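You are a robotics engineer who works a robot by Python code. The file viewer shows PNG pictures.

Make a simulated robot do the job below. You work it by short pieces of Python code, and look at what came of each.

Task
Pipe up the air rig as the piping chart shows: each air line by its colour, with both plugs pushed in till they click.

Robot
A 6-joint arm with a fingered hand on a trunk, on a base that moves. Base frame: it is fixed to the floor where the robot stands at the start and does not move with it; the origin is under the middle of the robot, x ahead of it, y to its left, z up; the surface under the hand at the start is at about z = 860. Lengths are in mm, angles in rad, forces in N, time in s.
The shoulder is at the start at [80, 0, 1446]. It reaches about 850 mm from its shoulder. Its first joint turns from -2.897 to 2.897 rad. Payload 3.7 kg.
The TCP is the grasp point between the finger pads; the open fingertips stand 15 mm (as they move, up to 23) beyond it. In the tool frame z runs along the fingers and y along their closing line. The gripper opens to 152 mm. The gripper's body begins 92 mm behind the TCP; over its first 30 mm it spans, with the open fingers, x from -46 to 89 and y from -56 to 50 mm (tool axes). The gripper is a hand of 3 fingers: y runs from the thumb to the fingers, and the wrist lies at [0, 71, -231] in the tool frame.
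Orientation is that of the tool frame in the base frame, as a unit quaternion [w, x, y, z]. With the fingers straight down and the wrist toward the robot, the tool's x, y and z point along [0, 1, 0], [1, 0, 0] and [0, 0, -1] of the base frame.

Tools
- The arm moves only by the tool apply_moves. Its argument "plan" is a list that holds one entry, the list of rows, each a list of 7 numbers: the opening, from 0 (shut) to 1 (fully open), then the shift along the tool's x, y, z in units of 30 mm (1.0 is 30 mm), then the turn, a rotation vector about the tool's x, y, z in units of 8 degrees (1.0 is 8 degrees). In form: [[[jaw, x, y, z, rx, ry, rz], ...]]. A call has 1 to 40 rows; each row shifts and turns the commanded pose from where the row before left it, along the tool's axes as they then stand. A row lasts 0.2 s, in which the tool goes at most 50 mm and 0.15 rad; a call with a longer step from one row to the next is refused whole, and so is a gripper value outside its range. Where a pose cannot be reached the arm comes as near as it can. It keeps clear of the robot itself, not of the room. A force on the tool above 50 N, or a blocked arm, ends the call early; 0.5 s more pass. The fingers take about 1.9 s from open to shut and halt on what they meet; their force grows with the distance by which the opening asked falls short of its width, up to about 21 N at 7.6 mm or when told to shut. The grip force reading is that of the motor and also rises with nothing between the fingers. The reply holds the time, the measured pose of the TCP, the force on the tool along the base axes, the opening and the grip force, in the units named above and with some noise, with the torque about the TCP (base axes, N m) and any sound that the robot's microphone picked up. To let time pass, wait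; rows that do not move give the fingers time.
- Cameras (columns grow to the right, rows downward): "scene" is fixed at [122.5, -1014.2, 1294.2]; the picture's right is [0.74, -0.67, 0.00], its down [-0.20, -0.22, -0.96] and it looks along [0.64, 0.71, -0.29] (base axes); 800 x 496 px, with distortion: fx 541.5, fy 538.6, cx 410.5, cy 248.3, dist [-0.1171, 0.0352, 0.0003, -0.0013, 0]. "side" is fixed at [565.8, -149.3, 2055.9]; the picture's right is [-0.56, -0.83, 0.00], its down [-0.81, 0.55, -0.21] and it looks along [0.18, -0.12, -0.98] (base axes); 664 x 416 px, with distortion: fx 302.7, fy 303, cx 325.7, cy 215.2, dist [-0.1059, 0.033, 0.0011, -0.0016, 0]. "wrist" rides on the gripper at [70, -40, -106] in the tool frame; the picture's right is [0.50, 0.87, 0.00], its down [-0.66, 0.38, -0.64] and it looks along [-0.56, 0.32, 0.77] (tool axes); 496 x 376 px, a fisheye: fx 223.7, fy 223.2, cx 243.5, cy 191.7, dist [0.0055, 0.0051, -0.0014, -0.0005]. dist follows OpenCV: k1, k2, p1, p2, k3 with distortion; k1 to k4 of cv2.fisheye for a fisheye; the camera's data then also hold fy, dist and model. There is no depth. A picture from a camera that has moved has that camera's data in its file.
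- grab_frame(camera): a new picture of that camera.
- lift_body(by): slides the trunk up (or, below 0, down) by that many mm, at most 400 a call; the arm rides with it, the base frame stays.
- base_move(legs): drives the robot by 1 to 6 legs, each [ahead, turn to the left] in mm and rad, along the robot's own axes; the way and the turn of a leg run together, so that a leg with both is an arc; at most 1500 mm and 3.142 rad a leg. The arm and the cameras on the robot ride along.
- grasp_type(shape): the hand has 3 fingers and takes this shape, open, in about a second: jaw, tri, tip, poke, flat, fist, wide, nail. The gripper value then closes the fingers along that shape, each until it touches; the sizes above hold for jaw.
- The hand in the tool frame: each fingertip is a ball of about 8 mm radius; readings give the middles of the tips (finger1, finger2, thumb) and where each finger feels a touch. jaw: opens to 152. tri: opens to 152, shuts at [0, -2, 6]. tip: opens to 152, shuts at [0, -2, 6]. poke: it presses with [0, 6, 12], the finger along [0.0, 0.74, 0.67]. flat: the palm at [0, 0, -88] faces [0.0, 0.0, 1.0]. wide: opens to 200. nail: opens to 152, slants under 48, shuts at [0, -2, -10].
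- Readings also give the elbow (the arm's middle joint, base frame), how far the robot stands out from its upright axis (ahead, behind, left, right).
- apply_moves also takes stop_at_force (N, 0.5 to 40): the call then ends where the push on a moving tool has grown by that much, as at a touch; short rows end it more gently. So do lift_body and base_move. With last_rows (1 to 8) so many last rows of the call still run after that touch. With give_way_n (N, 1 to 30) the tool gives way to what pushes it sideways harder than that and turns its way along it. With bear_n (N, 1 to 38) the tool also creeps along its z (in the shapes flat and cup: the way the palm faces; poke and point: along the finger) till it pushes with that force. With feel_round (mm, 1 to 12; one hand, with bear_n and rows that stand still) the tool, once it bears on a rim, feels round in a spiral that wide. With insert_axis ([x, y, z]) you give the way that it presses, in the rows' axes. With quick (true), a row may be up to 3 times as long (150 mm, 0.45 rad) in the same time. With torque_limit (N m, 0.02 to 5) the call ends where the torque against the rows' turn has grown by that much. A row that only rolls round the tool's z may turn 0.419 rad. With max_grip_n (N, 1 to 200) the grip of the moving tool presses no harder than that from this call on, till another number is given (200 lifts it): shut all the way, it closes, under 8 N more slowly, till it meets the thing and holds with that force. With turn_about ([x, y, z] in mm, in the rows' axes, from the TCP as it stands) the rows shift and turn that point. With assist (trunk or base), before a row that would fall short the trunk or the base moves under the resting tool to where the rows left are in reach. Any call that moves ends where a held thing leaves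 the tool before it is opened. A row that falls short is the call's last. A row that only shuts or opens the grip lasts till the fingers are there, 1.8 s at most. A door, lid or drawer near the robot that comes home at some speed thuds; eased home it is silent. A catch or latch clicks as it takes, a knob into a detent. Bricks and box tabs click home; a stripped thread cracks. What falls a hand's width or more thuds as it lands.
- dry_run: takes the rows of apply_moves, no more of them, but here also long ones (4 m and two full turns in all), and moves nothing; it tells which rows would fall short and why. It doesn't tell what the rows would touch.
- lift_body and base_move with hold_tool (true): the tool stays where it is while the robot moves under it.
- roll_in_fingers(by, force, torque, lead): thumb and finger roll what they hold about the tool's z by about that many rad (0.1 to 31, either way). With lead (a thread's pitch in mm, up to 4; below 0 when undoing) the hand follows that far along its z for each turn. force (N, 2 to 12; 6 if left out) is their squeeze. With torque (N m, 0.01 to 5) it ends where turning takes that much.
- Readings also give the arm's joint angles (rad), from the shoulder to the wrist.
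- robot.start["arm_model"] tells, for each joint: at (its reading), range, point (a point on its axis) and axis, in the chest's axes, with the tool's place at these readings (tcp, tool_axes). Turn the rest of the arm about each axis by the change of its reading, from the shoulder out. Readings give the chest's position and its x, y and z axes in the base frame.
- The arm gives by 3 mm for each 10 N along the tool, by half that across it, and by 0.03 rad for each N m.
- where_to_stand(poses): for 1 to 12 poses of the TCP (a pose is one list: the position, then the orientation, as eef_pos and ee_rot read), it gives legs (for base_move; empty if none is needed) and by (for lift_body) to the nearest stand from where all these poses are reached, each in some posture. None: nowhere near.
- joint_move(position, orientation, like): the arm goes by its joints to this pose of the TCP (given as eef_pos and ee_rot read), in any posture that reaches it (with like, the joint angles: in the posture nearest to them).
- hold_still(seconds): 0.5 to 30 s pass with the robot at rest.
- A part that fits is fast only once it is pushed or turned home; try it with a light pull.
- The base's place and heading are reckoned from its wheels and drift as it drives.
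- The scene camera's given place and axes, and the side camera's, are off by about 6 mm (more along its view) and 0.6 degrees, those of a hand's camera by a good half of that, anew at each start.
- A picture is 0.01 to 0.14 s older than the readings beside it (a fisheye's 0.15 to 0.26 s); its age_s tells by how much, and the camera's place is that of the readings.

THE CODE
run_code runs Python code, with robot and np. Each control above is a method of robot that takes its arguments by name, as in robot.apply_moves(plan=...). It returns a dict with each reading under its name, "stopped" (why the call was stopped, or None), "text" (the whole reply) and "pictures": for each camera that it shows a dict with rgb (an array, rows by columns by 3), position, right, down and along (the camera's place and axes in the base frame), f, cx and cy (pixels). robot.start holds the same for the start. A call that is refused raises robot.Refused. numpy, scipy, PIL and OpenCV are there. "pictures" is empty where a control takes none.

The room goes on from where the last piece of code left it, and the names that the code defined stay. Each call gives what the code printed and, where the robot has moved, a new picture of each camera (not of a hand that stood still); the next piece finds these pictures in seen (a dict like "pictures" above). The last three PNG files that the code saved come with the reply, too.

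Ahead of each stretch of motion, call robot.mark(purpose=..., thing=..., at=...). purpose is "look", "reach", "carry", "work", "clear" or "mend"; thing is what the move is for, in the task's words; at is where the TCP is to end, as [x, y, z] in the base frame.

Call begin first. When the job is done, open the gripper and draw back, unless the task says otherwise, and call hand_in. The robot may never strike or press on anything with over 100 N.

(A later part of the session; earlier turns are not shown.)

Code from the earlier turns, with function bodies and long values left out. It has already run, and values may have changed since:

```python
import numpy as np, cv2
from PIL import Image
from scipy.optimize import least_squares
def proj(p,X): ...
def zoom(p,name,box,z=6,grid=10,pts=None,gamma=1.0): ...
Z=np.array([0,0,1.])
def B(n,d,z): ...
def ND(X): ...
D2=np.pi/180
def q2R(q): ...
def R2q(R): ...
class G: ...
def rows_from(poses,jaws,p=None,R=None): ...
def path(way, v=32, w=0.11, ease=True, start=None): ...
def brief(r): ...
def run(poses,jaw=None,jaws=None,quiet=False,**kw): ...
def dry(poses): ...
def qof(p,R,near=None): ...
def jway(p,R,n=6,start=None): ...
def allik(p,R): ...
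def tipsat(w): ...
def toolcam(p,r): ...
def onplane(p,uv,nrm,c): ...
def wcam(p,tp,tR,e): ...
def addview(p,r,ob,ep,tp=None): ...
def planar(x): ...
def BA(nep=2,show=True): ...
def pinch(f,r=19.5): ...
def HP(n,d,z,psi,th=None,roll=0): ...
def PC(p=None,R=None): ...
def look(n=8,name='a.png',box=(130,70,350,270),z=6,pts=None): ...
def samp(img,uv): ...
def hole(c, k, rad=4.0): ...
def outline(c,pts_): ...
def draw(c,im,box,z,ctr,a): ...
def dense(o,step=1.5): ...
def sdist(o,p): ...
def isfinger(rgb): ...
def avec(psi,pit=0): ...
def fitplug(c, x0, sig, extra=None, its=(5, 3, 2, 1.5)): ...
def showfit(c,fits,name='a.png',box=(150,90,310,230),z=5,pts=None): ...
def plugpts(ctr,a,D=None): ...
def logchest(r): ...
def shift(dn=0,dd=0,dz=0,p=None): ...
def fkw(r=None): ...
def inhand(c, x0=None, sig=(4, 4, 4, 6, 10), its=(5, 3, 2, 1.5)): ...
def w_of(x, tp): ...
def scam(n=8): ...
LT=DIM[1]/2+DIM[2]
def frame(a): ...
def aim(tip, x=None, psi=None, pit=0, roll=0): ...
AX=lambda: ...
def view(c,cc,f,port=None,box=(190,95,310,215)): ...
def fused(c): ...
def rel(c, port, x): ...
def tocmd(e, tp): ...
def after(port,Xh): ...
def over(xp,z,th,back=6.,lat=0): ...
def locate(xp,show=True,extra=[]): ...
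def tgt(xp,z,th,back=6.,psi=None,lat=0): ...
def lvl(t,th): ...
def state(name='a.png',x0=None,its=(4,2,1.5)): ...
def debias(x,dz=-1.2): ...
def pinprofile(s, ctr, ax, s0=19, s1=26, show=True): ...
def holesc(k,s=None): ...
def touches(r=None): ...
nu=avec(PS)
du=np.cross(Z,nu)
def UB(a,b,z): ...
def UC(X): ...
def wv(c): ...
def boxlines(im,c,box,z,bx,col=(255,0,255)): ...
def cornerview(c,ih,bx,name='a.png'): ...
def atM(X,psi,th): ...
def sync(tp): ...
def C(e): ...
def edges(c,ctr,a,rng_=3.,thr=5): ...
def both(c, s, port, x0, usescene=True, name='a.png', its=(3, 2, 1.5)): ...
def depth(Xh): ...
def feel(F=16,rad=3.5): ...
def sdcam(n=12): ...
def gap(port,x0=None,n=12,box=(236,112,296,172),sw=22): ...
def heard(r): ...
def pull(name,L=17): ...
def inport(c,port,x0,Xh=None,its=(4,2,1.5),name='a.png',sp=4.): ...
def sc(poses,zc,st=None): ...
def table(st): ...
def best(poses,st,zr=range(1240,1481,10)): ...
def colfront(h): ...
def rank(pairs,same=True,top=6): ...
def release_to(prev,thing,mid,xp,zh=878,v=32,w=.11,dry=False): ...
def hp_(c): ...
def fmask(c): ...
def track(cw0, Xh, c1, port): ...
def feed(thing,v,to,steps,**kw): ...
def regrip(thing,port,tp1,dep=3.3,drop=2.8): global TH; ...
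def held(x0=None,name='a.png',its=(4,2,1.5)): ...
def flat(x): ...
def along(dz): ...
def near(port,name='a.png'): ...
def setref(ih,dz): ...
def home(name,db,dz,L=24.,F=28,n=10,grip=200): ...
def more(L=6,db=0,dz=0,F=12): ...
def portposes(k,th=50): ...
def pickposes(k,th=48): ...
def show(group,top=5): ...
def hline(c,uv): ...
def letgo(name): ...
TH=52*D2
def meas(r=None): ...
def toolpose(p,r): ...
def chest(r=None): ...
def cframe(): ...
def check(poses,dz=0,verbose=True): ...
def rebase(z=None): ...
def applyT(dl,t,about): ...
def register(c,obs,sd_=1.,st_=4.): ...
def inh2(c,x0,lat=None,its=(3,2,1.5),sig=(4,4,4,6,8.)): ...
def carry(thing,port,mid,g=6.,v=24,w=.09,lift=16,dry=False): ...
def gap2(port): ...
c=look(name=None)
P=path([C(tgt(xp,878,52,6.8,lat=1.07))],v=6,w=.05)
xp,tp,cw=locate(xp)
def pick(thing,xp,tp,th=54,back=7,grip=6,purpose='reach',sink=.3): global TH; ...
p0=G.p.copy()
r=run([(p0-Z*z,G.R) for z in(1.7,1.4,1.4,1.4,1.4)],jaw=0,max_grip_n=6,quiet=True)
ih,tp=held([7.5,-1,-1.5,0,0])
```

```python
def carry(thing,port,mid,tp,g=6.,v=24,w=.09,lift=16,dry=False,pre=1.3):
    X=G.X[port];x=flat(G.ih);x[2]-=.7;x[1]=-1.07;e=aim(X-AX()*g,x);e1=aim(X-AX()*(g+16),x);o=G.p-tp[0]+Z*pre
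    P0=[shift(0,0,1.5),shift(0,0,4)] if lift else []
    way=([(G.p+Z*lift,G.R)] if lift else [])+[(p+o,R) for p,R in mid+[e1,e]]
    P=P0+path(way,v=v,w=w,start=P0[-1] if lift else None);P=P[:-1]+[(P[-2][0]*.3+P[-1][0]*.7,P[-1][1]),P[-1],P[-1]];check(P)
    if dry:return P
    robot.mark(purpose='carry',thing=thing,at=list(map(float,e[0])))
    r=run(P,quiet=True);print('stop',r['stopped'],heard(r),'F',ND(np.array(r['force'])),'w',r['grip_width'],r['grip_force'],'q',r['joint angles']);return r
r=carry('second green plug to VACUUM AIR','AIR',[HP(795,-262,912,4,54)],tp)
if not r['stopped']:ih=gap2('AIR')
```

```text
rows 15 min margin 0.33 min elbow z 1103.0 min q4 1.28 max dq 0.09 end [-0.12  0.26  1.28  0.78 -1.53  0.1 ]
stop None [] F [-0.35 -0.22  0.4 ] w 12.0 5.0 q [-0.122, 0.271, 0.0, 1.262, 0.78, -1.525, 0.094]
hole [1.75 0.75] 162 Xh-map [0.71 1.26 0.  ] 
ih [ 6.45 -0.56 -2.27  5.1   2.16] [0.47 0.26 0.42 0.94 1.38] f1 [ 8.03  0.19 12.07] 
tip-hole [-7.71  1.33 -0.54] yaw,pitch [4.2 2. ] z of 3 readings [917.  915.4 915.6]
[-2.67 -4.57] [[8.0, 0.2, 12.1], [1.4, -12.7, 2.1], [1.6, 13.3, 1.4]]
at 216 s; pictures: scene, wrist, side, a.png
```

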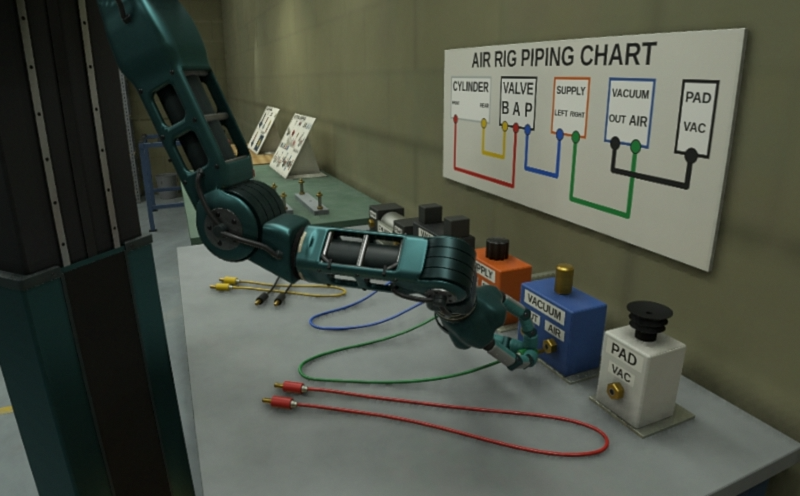

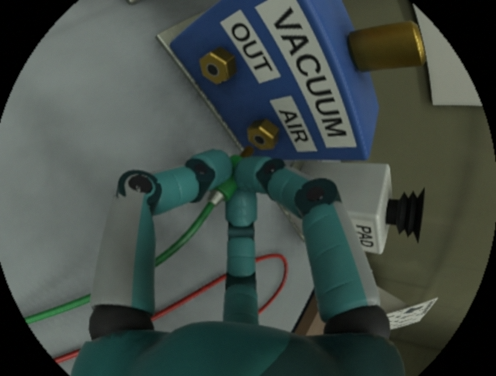

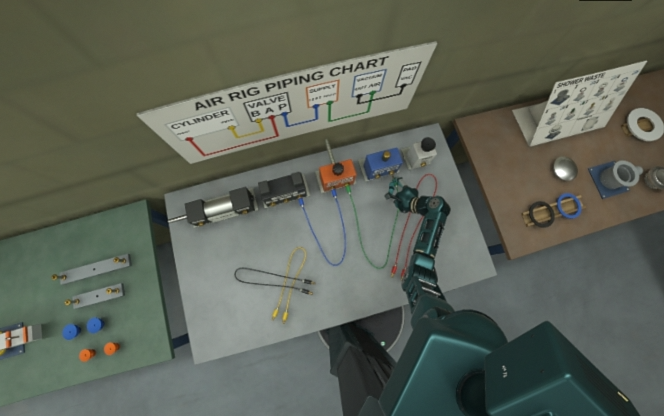

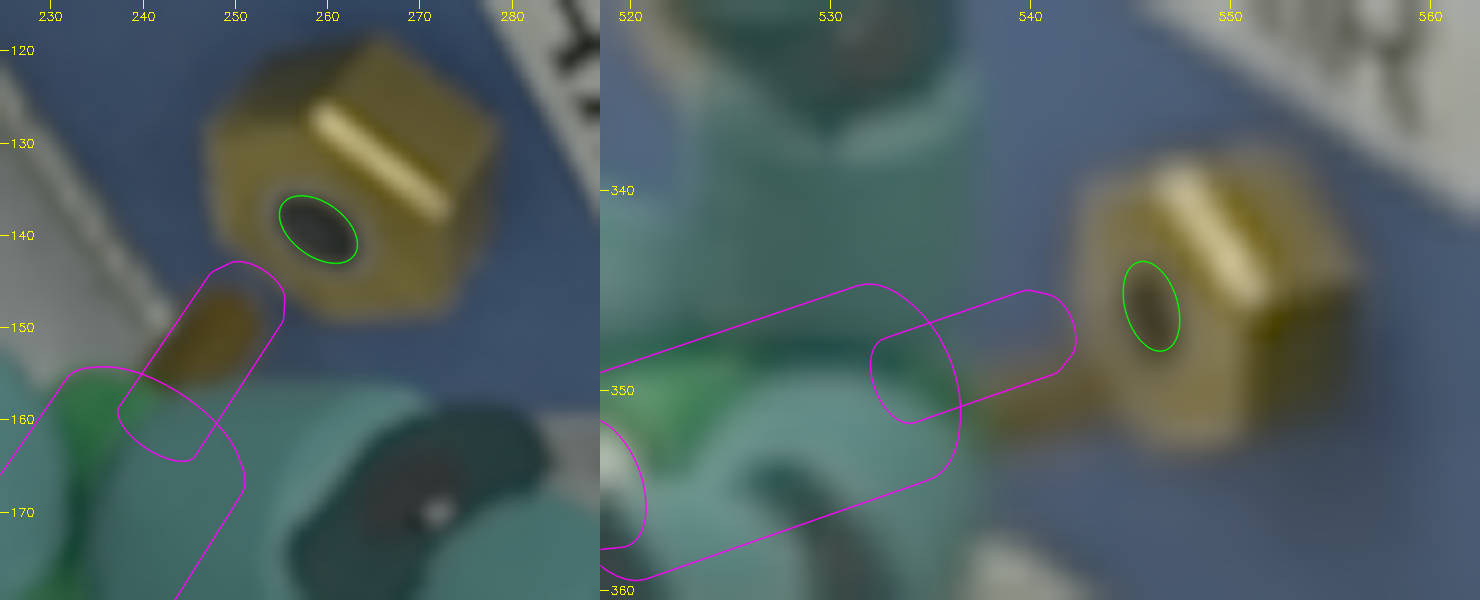

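```python
def bestih(c,x0):
    best=None
    for dz,dp in((0,0),(-1.5,0),(-1.5,-4),(-3,-2),(0,-5)):
        cc,f,tips_=inh2(c,np.array(x0)+[0,0,dz,0,dp],its=(3,2,1.5))
        b,p,_=plugpts(B(*f[0][:3]),avec(f[0][3]*D2,f[0][4]*D2));n=(np.abs(sdist(outline(cc,b),f[1][0]))<.5).sum()+(np.abs(sdist(outline(cc,p),f[1][1]))<.5).sum() if len(f[1][1]) else 0
        if best is None or n>best[0]:best=(n,f[0])
    return best[1]
def gap2(port):
    x0=bestih(look(12,name=None),G.ih)
    ih,Xh,tp=gap(port,x0,box=(205,115,295,210));c,s,cw,ct,ax,Xh,tp=G.last
    print(np.round(pinprofile(s,ct+G.X[port]-Xh,ax,19,26,show=False),2),[lvl(t,TH/D2).round(1).tolist() for t in G.r['fingertips']]);return ih
ih=gap2('AIR')
```

```text
hole [1.5  0.75] 162 Xh-map [0.71 1.   0.  ] 
ih [ 7.01 -1.   -4.79 -0.56 -3.14] [0.47 0.28 0.45 0.71 1.11] f1 [ 8.03  0.19 12.07] 
tip-hole [-7.12 -1.83 -5.84] yaw,pitch [-1.4 -3.3] z of 3 readings [917.  915.4 915.6]
[1.11 0.99] [[8.0, 0.2, 12.1], [1.4, -12.7, 2.1], [1.6, 13.3, 1.4]]
at 216 s; pictures: a.png
```

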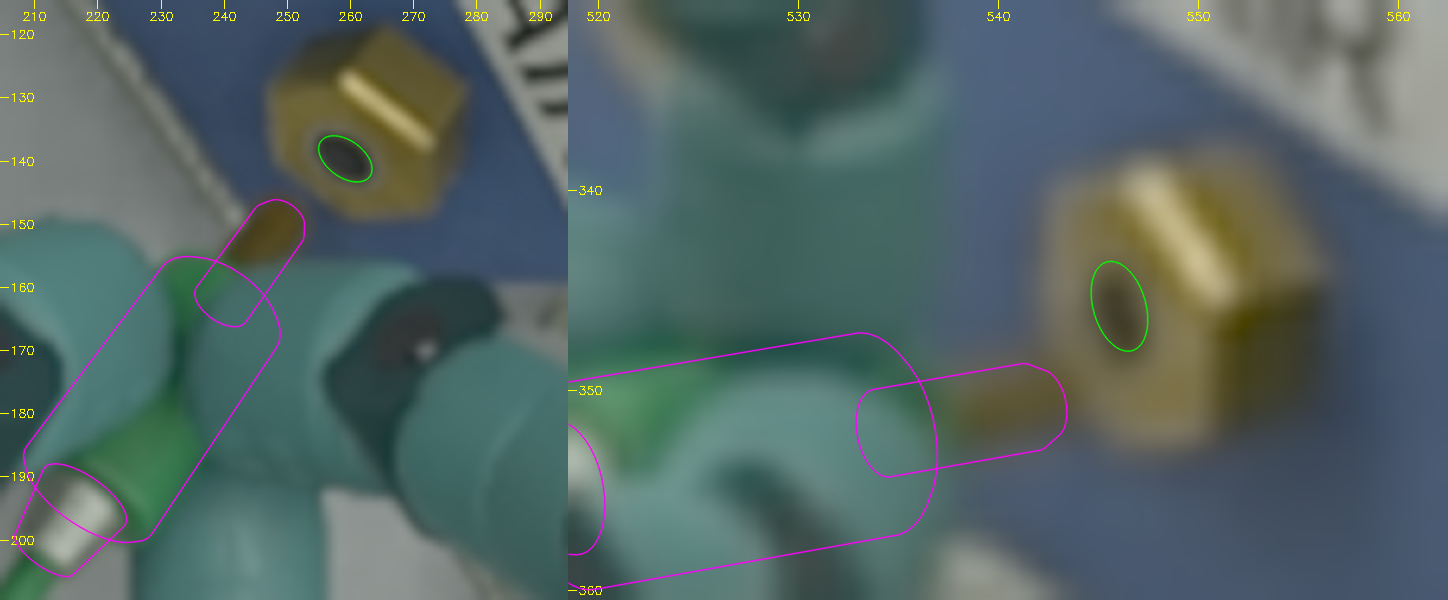

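```python
c,s,cw,ct,ax,Xh,tp=G.last;sync(tp);ct=ct+along(.7)[0]*nu+along(.7)[1]*du+Z*.7
xq=np.r_[ND(ct)[:2]-[2,0],G.zp,-1.0,0];print(xq)
robot.mark(purpose='mend',thing='second green plug',at=list(map(float,tgt(xq,868,56,7)[0])))
dz=ct[2]-G.zp-.5
P=path([shift(-2,0,-dz)],v=10)
r=run(P,quiet=True,stop_at_force=3);print(r['stopped'],ND(np.array(r['force'])),ND(PC(*fkw())))
r=run([shift()]*2,jaw=25,quiet=True)
TH=54*D2;xp,tp,cw=locate(xq)
```

```text
[ 880.16 -334.91  866.93   -1.      0.  ]
None [ 0.16  0.47 -0.7 ] [ 872.42 -335.98  872.01]
plug [ 879.53 -336.16  866.93   -6.3    -0.  ] inliers 63 from pinch: ahead 6.9 left -0.5 up -5.0
at 219 s; pictures: scene, wrist, side, a.png
```

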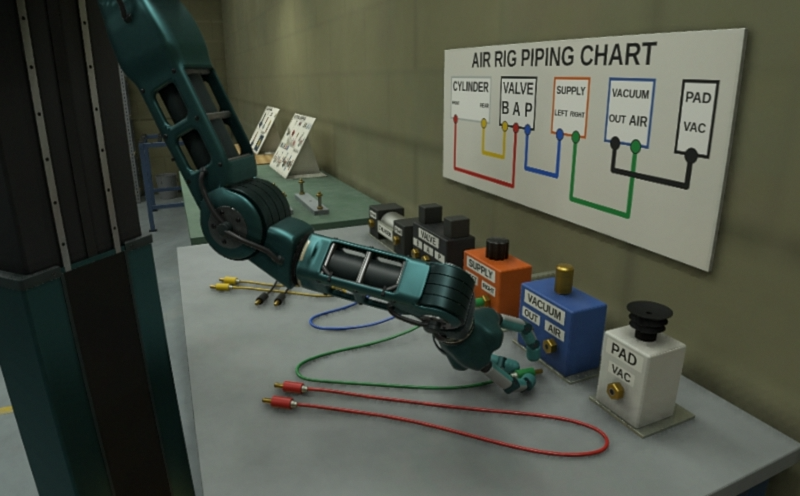

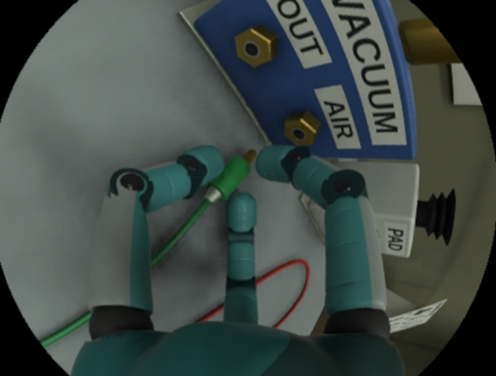

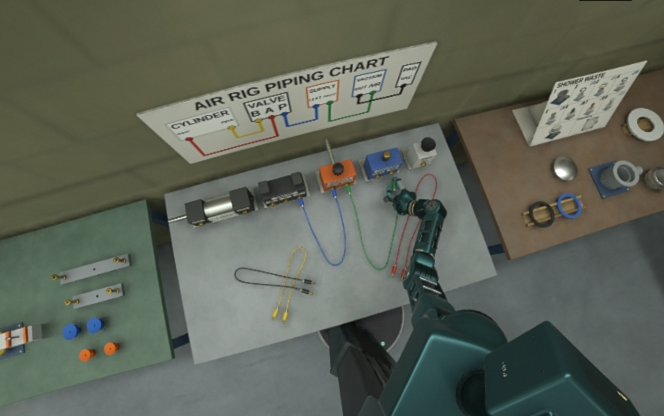

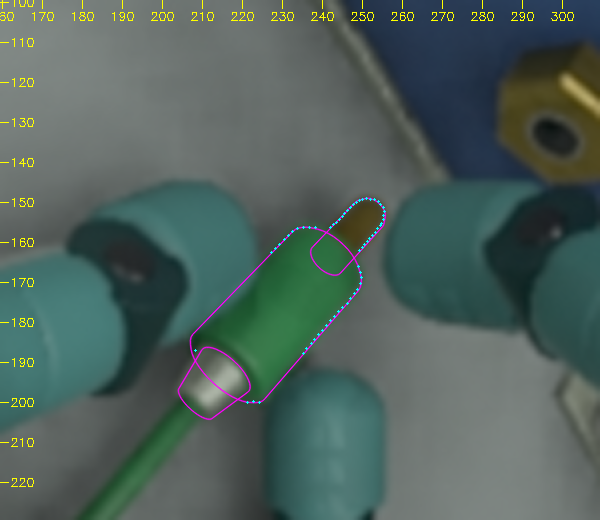

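```python
def pick(thing,xp,tp,th=55,back=7,grip=5,purpose='reach',zb=866.4):
    global TH
    TH=th*D2;sync(tp)
    robot.mark(purpose=purpose,thing=thing,at=list(map(float,tgt(xp,868,th,back)[0])))
    z0=PC(*tp)[2];zz=([z0-2.5,872.3] if z0>874 else [z0-.7])+[870,868.3,zb+.8,zb+.3,zb];E=[C(tgt(xp,z,th,back,lat=1.07)) for z in zz]
    E[0]=((E[0][0]*2+G.p-Z*(z0-zz[0]))/3,E[0][1]);n=len(E)-5;E+=[E[-1]]*4
    r=run(E,jaws=[25/152]*n+[21.7/152]*3+[0]*6,max_grip_n=grip,quiet=True)
    print('stop',r['stopped'],[l for l in r['text'].split('\n') if l.startswith('mean')],'w',r['grip_width'],r['grip_force'],'q',r['joint angles'])
    ih,tp=held([back,-1,-1.2,0,0]);G.ih=ih;return ih,tp
xp[3]=-5
ih,tp=pick('second green plug',xp,tp,purpose='mend')
```

```text
stop None ['mean force: [-0.2, -0.05, 2.77]'] w 13.9 4.8 q [-0.134, 0.248, 0.0, 1.136, 0.808, -1.34, 0.037]
ref [ 873.8  -334.88  867.99] in hand [ 6.31 -1.61 -1.45 -3.22  0.89] +- [0.47 0.29 0.44 0.7  1.23] -> axis z 866.56 pitch 1.0 tips [[10.3, 0.1, 14.7], [-0.4, -15.0, 1.7], [1.0, 14.1, 1.7]] touch [[12.8, -0.7, 8.0], [-0.3, -9.0, 0.1], [0.7, 7.3, 0.4]]
at 222 s; pictures: scene, wrist, side, a.png
```

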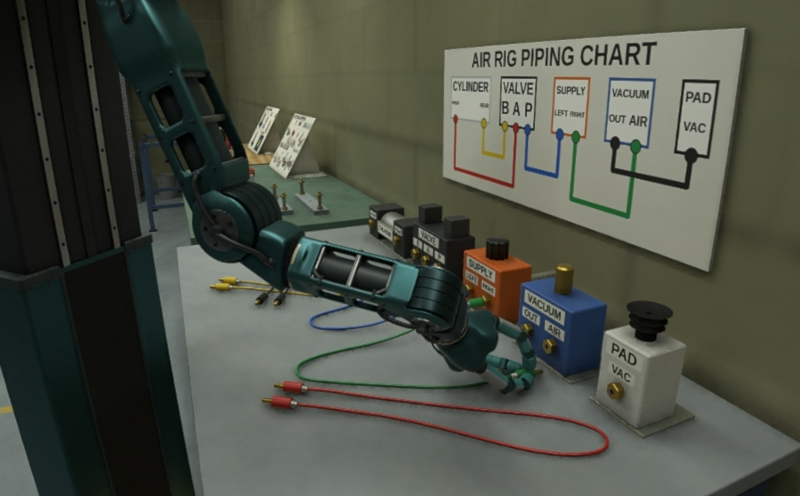

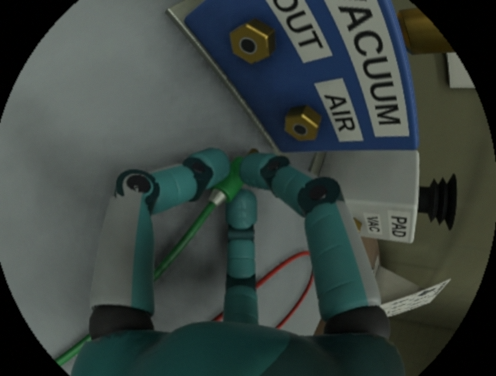

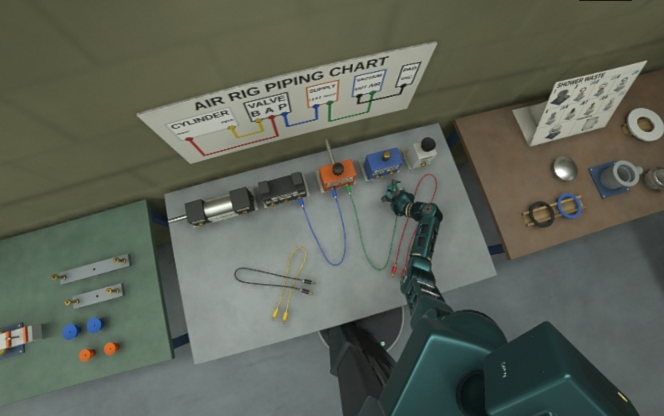

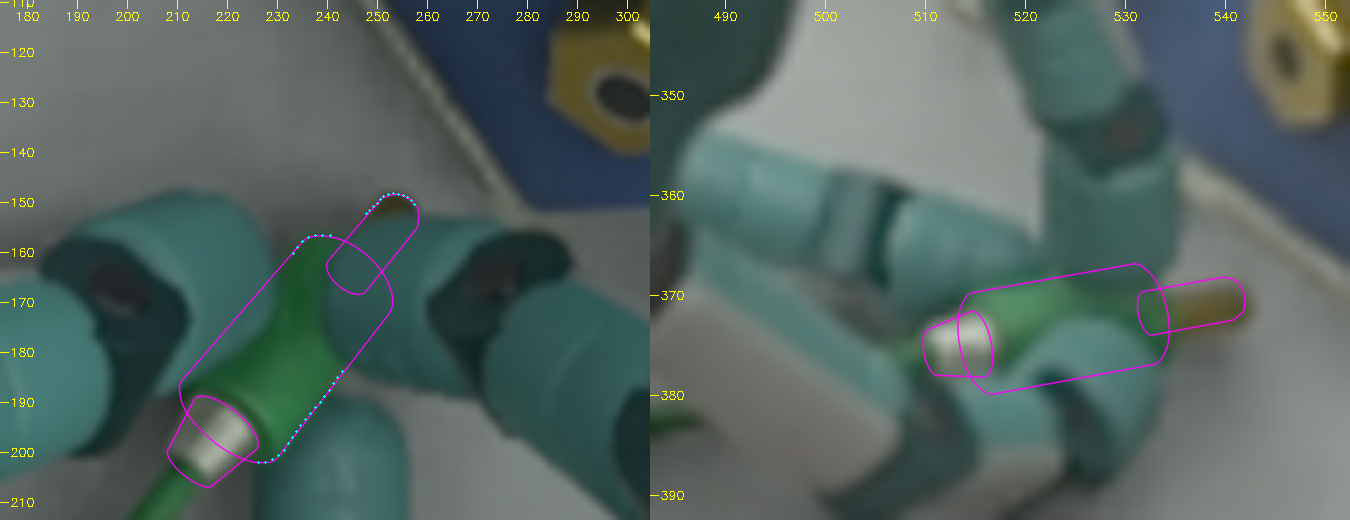

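```python
p0=G.p.copy()
r=run([(p0+Z*z,G.R) for z in(.6,1.2,1.5,1.5,1.5)],quiet=True)
print('F',[l for l in r['text'].split('\n') if l.startswith('mean')],'w',r['grip_width'],r['grip_force'])
ih,tp=held();G.ih=ih
```

```text
F ['mean force: [0.2, -0.06, 1.24]'] w 14.2 3.2
ref [ 873.97 -334.92  868.99] in hand [ 6.92 -1.89 -1.87 -3.84 -0.39] +- [0.51 0.3  0.45 0.69 1.12] -> axis z 867.14 pitch -0.2 tips [[8.5, 0.3, 13.8], [0.7, -15.2, 0.5], [0.1, 13.5, 2.8]] touch [[10.0, -0.3, 7.4], [0.8, -8.5, 0.3], [1.1, 7.5, 0.5]]
at 223 s; pictures: scene, wrist, side, a.png
```

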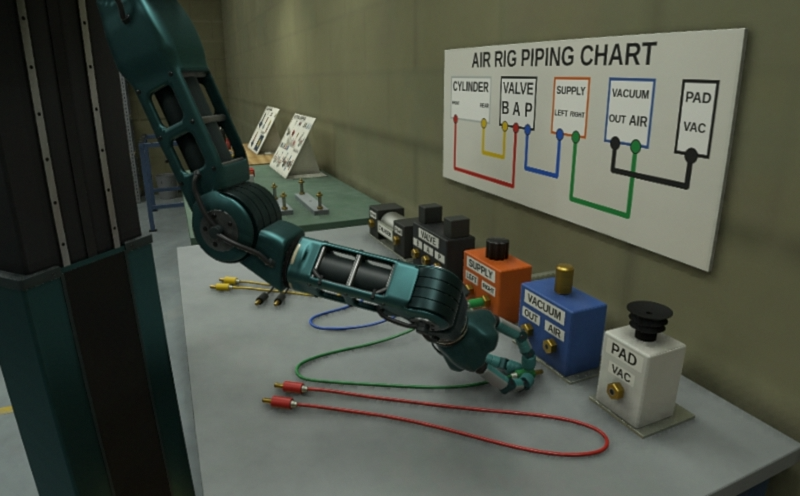

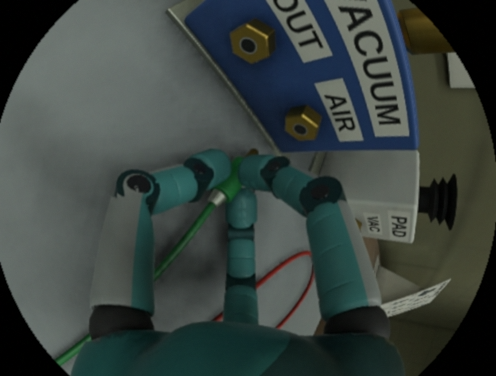

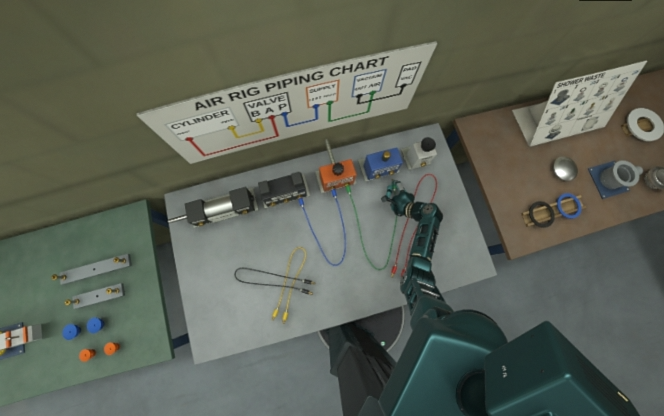

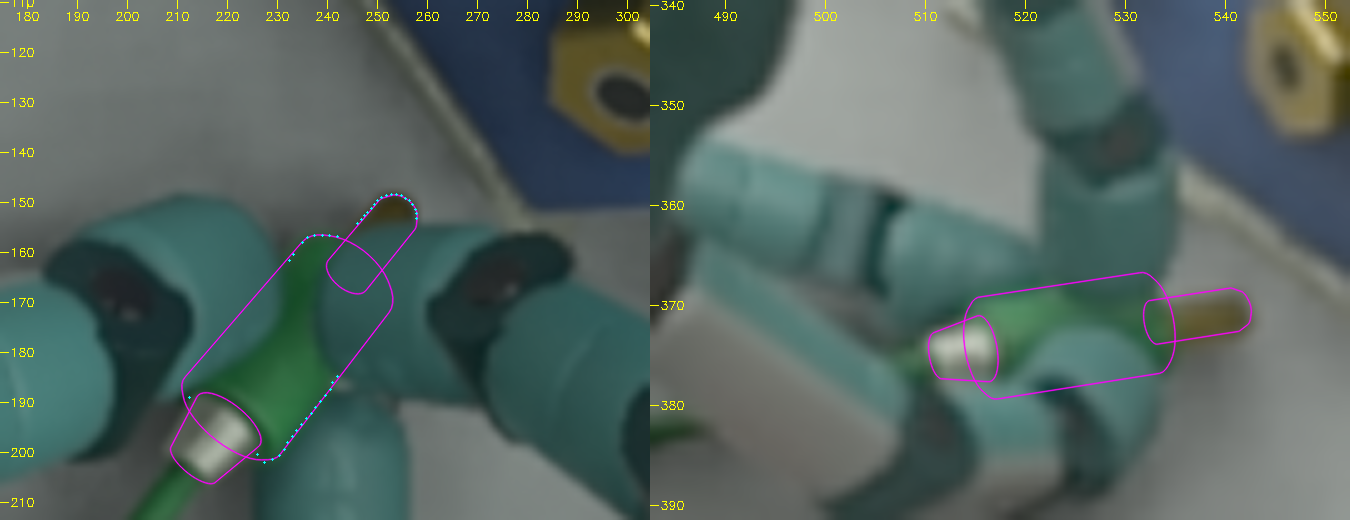

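```python
X=G.X['AIR'];o=G.p-tp[0]+Z*.5;x=flat(G.ih);x[2]-=.6
e=aim(X-AX()*6,x);e1=aim(X-AX()*11-Z*8,x)
P0=[shift(0,0,1.2),shift(0,0,3.5)]
P=P0+path([(G.p+B(-1,0,11),G.R)]+[(p+o,R) for p,R in(e1,e)],v=10,w=.05,start=P0[-1]);P+=[P[-1]];check(P)
robot.mark(purpose='carry',thing='second green plug to VACUUM AIR',at=list(map(float,e[0])))
r=run(P,quiet=True);print(r['stopped'],r['grip_width'],r['grip_force'],touches())
if not r['stopped']:ih=gap2('AIR')
```

```text
rows 11 min margin 0.43 min elbow z 1121.0 min q4 1.16 max dq 0.05 end [-0.1   0.29  1.23  0.79 -1.57  0.01]
None 12.8 3.4 [array([8.52, 0.41, 6.07]), array([-0.15, -8.42,  0.32]), array([0.61, 7.49, 0.7 ])]
hole [ 0.5 -1. ] 157 Xh-map [-0.99  1.14  0.  ] 
ih [ 6.25 -1.87 -2.29 -3.28 -2.99] [0.43 0.29 0.44 0.66 1.02] f1 [ 9.11  0.77 13.01] 
tip-hole [-7.11 -0.09 -2.27] yaw,pitch [-0.1 -3. ] z of 3 readings [917.1 918.3 916.2]
[-0.2  -0.67] [[9.1, 0.8, 13.0], [-0.1, -15.6, 1.4], [1.2, 13.1, 1.9]]
at 225 s; pictures: scene, wrist, side, a.png
```

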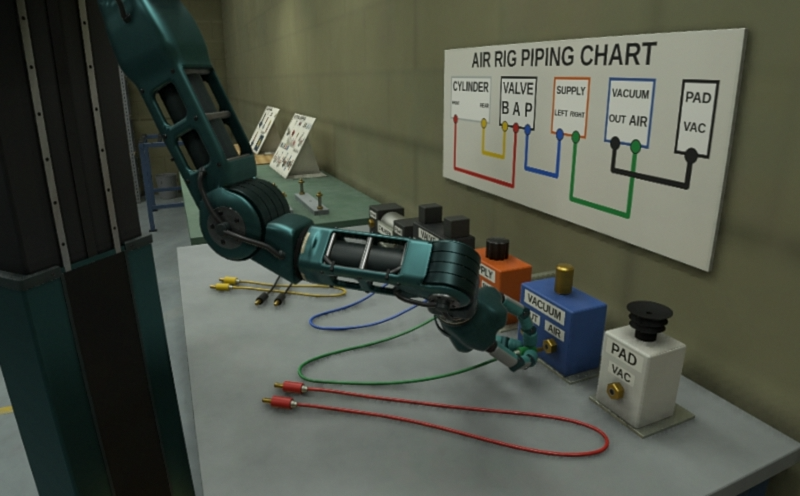

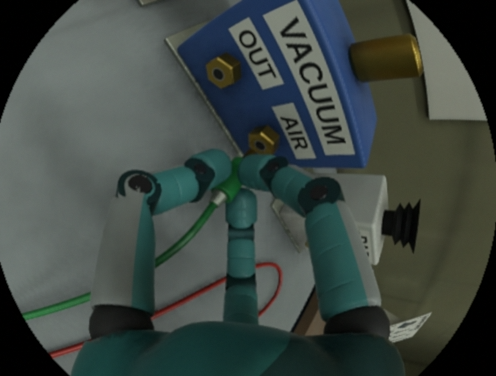

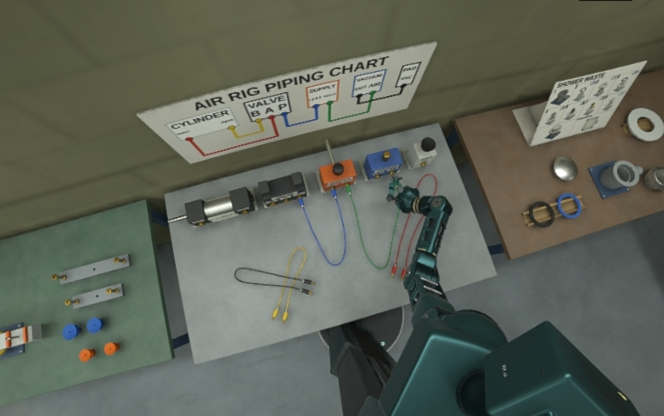

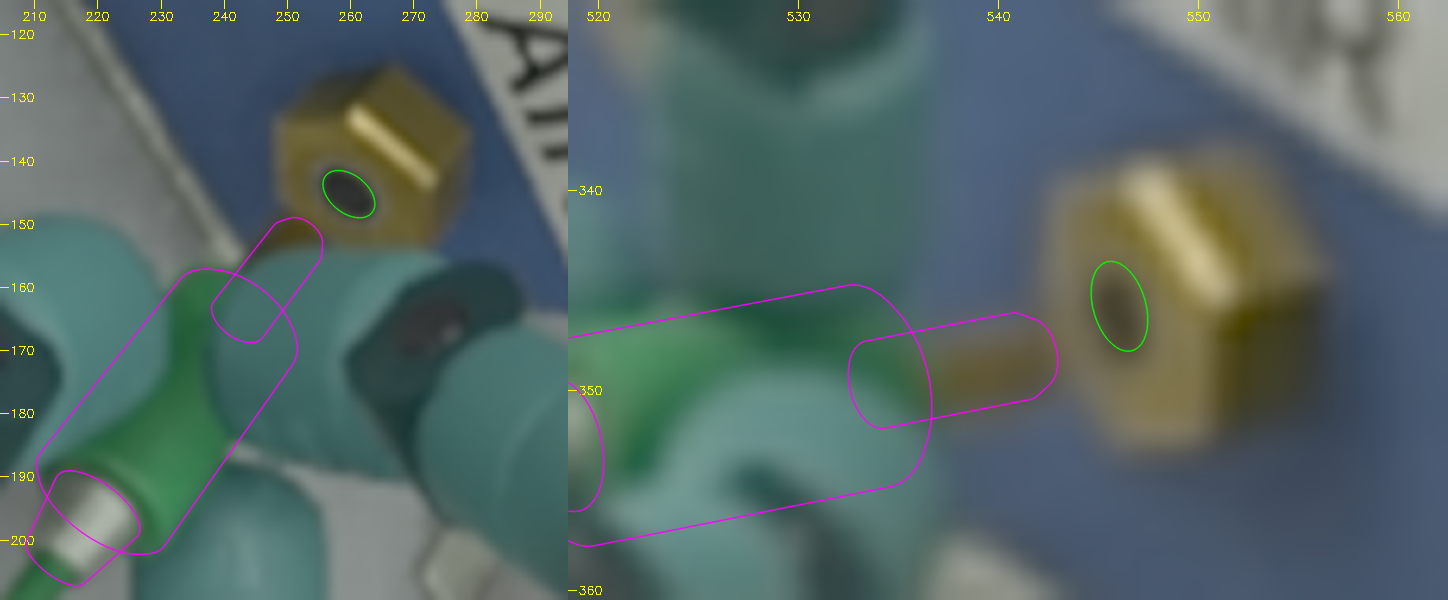

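```python
v=setref(ih,.8)
r=feed('second green plug into VACUUM AIR',v,-1.5,4)
v,tp1=near('AIR')
```

```text
tip-hole used [-7.85  0.43 -1.47]
track 6247 corr [-0.3  -0.55  0.03  0.02  0.05 -0.12] rms 0.018 of 0.213
tip-hole [-0.99 -0.35  1.39] shift in hand [ 0.59 -0.01  0.1   0.07  0.58] F [-0.92 -0.09  0.5 ] w 13.5 3.5 [[8.4, -0.5, 14.7], [1.1, -15.2, 0.5], [1.2, 13.1, 1.9]]
at 227 s; pictures: scene, wrist, side, a.png
```

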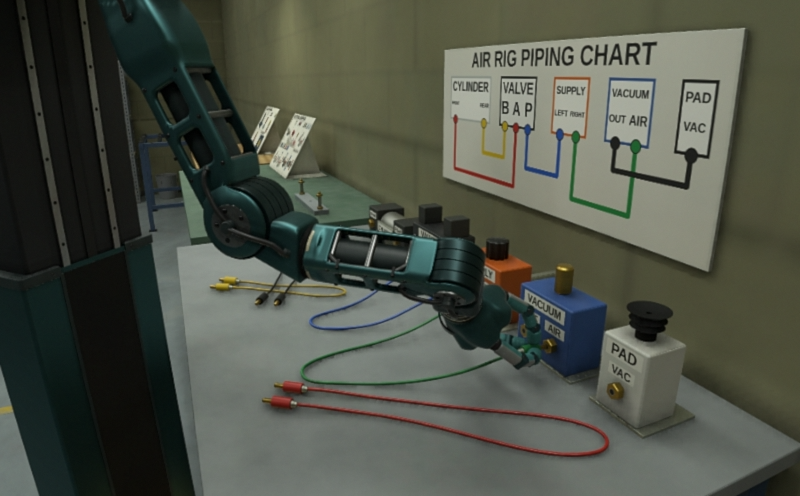

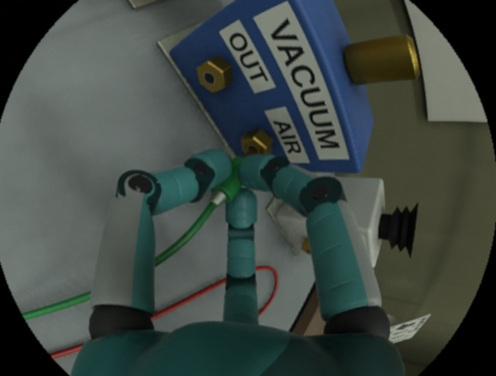

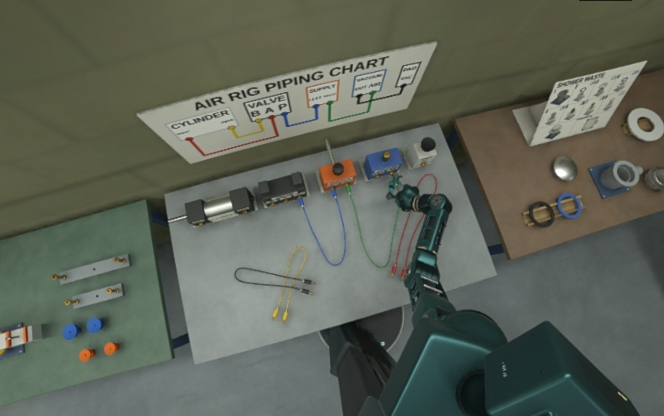

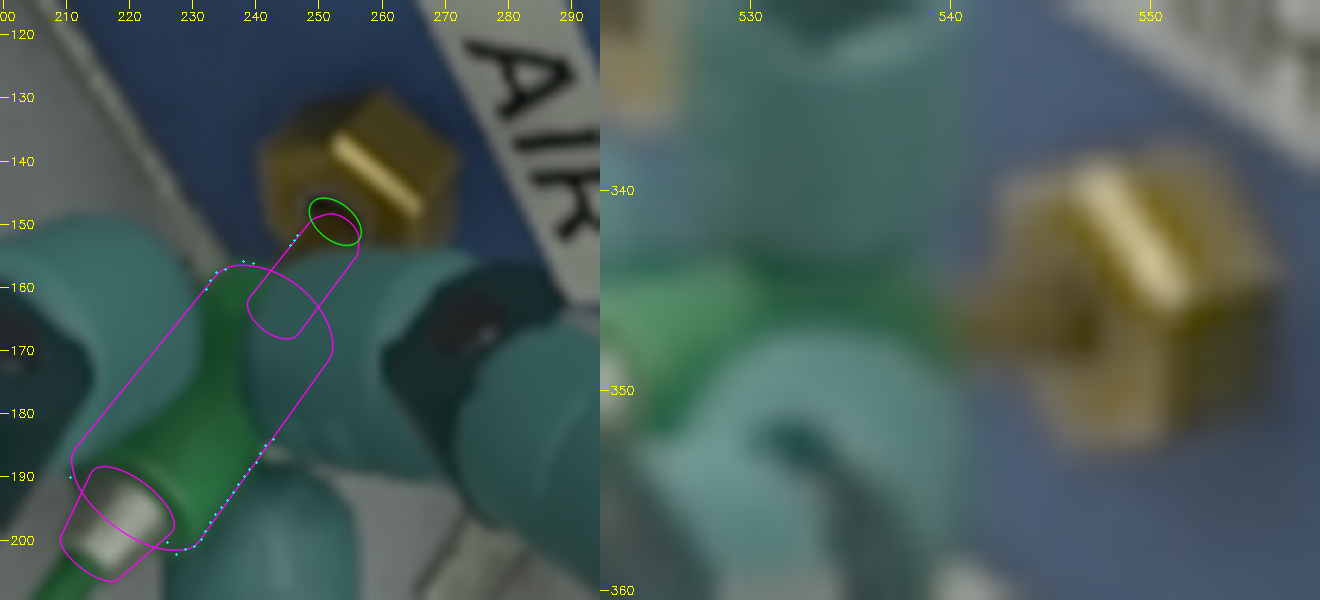

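```python
v=np.array([-1.4,-.3,.9])
r=feed('second green plug into VACUUM AIR',v,5,7,stop_at_force=3);print(r['stopped'])
v,tp1=near('AIR')
```

```text
None
track 5851 corr [-0.42 -0.55  0.06  0.04  0.07 -0.23] rms 0.019 of 0.215
tip-hole [3.35 0.19 0.14] shift in hand [ 0.19  0.04 -0.06  0.26 -0.71] F [-0.69  0.82 -0.5 ] w 13.9 3.8 [[8.0, -0.2, 13.9], [1.1, -15.2, 0.5], [1.2, 13.1, 1.9]]
at 229 s; pictures: scene, wrist, side, a.png
```

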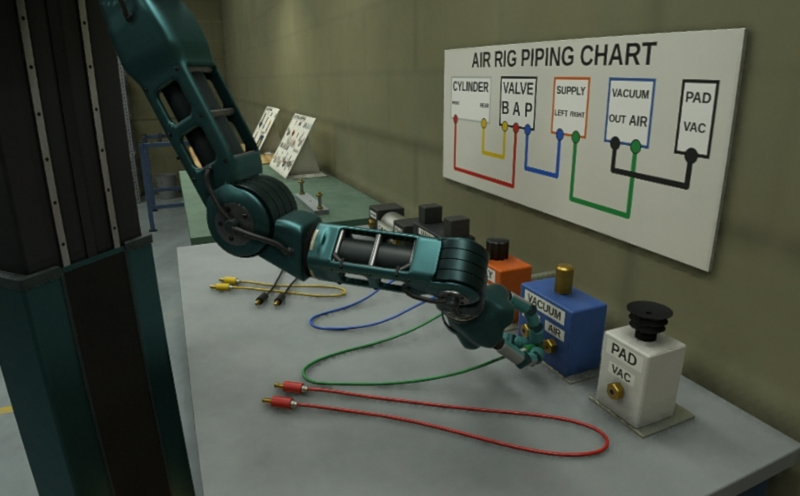

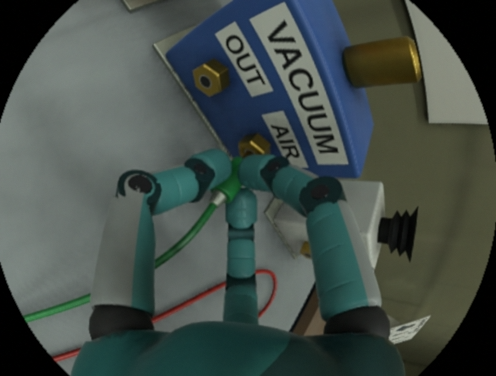

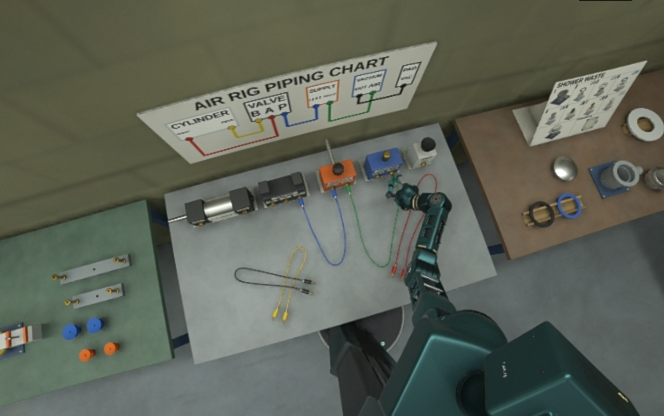

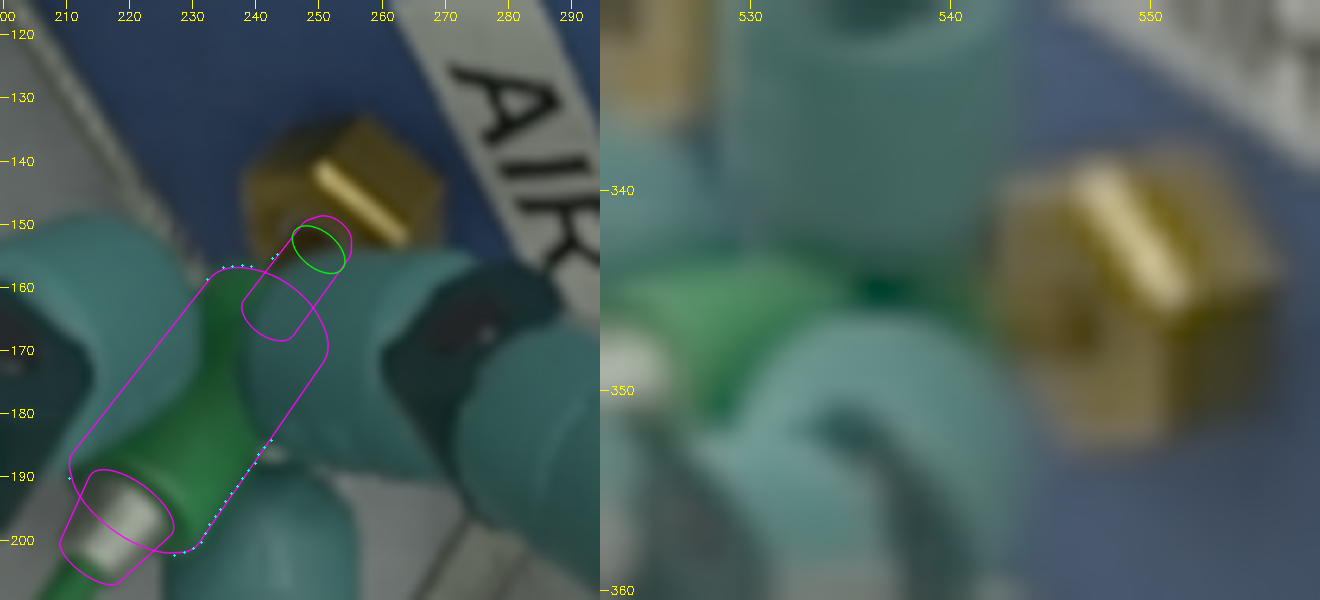

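```python
def seal(thing,db=0,dz=0,L=7.5,F=4):
    p0=G.p.copy();robot.mark(purpose='work',thing=thing,at=list(map(float,meas()[0]+AX()*3)))
    P=[(p0+AX()*a+(du*db+Z*dz)*min(1,a/2),G.R) for a in np.linspace(0,L,7)[1:]]
    r=run(P+[P[-1]],stop_at_force=F,quiet=True);print('seal:',r['stopped'] and r['stopped'][:17]);return r
r=seal('second green plug into VACUUM AIR')
v,tp1=near('AIR')
```

```text
seal: None
track 5357 corr [-1.24 -0.37 -0.06  0.08  0.02 -0.17] rms 0.021 of 0.218
tip-hole [10.2  -0.34 -1.88] shift in hand [-0.91  0.04 -3.37 -0.12  0.78] F [-2.82 -1.67  1.  ] w 11.9 4.8 [[5.3, 0.8, 11.2], [1.2, -12.7, 2.0], [1.5, 11.7, 3.0]]
at 230 s; pictures: scene, wrist, side, a.png
```

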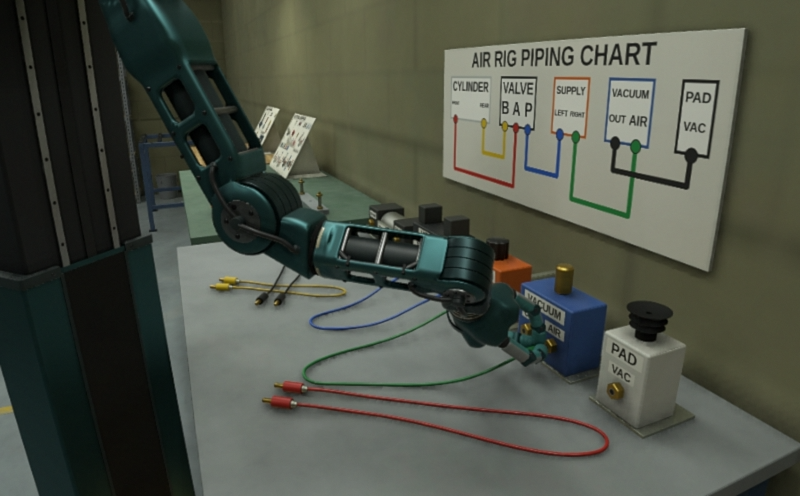

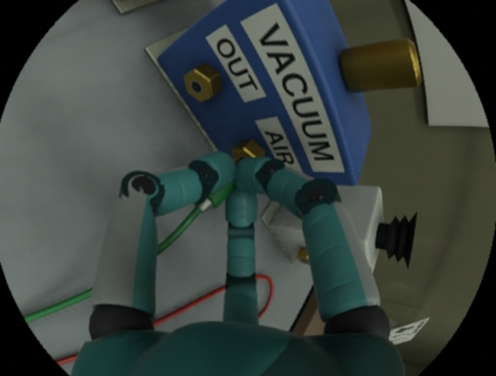

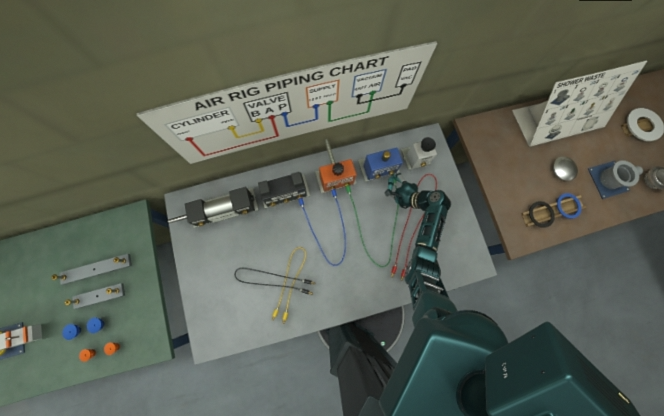

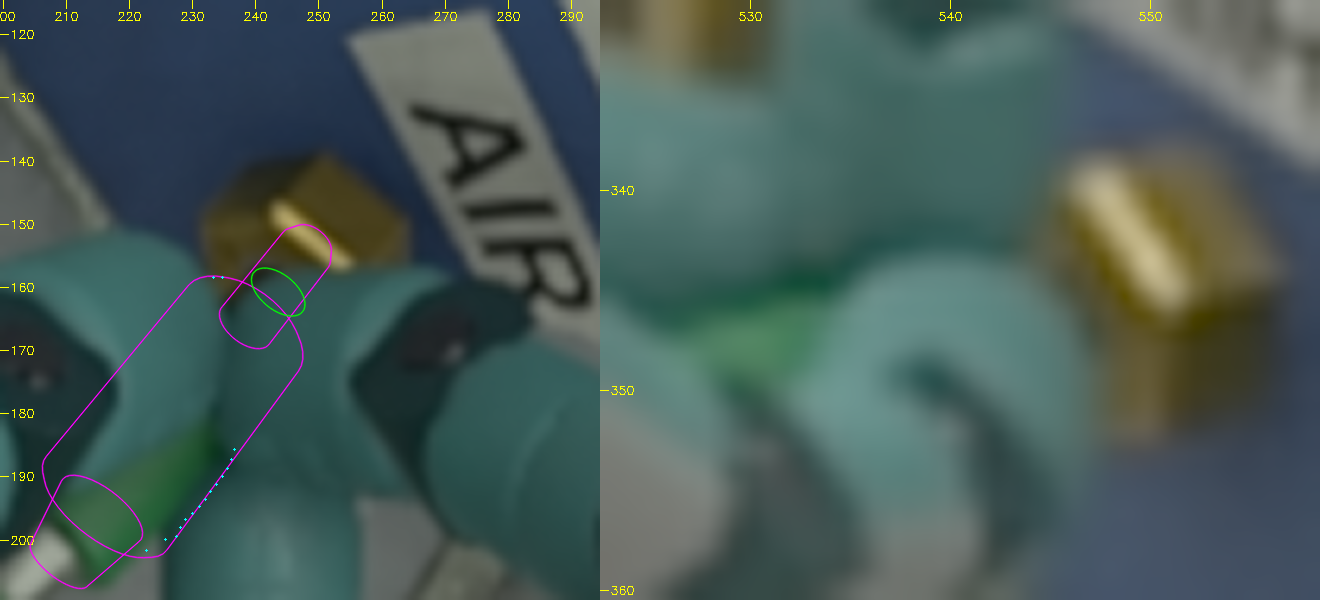

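```python
Xh=G.ref[1];c=look(12,name=None)
def inport(c,port,x0,Xh=None,its=(4,2,1.5),name='a.png',sp=4.,tp=None):
    tp=fused(c) if tp is None else tp;cw=wcam(c['raw'],*tp,G.we);Xh=G.X[port] if Xh is None else Xh
    x0=np.array(x0,float);x=x0.copy();sig=np.array([5,4,4,sp,sp])
    for rg in its:
        E=edges(cw,B(*x[:3]),avec(x[3]*D2,x[4]*D2),rg)
        def res(y):
            a=avec(y[3]*D2,y[4]*D2);ct=B(*y[:3]);b,_,_=plugpts(ct,a);r=sdist(outline(cw,b),E[0])/.5;r=np.sign(r)*np.sqrt(2*np.log1p(r*r/2))*.6
            q=ct+a*((Xh-ct)@nu+1)/(a@nu);v=UC(q)-UC(Xh);return np.r_[r,(y-x0)/sig,v[1]/1.,v[2]/.5]
        x=least_squares(res,x).x
    ct=B(*x[:3]);ax=avec(x[3]*D2,x[4]*D2);print('plug',x,'centre-hole',UC(ct)-UC(Xh),'depth %.1f'%((ct+ax*LT-Xh)@nu),'ref-hole',UC(PC(*tp))-UC(Xh))
    if name:
        s=scam();u=proj(s,ct)[0].astype(int);b=np.array([u[0]-24,u[1]-15,u[0]+20,u[1]+15]);im=zoom(s,None,b,20,gamma=.55);draw(s,im,b,20,ct+G.X[port]-Xh,ax)
        Image.fromarray(np.hstack([showfit(cw,[(x,[E[0],np.zeros((0,2))],0)],None,(180,125,280,225),6),im])).save(name)
    return x,tp
y,tp=inport(c,'AIR',np.r_[ND(Xh-AX()*26-Z*3),0,6],Xh,its=(4,3,2,1.5),sp=5,tp=tp1)
```

```text
plug [ 893.95 -334.19  901.5    -0.78    6.17] centre-hole [-24.26  -0.12  -2.63] depth 5.6 ref-hole [-24.53   0.89   4.15]
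at 230 s; pictures: a.png
```

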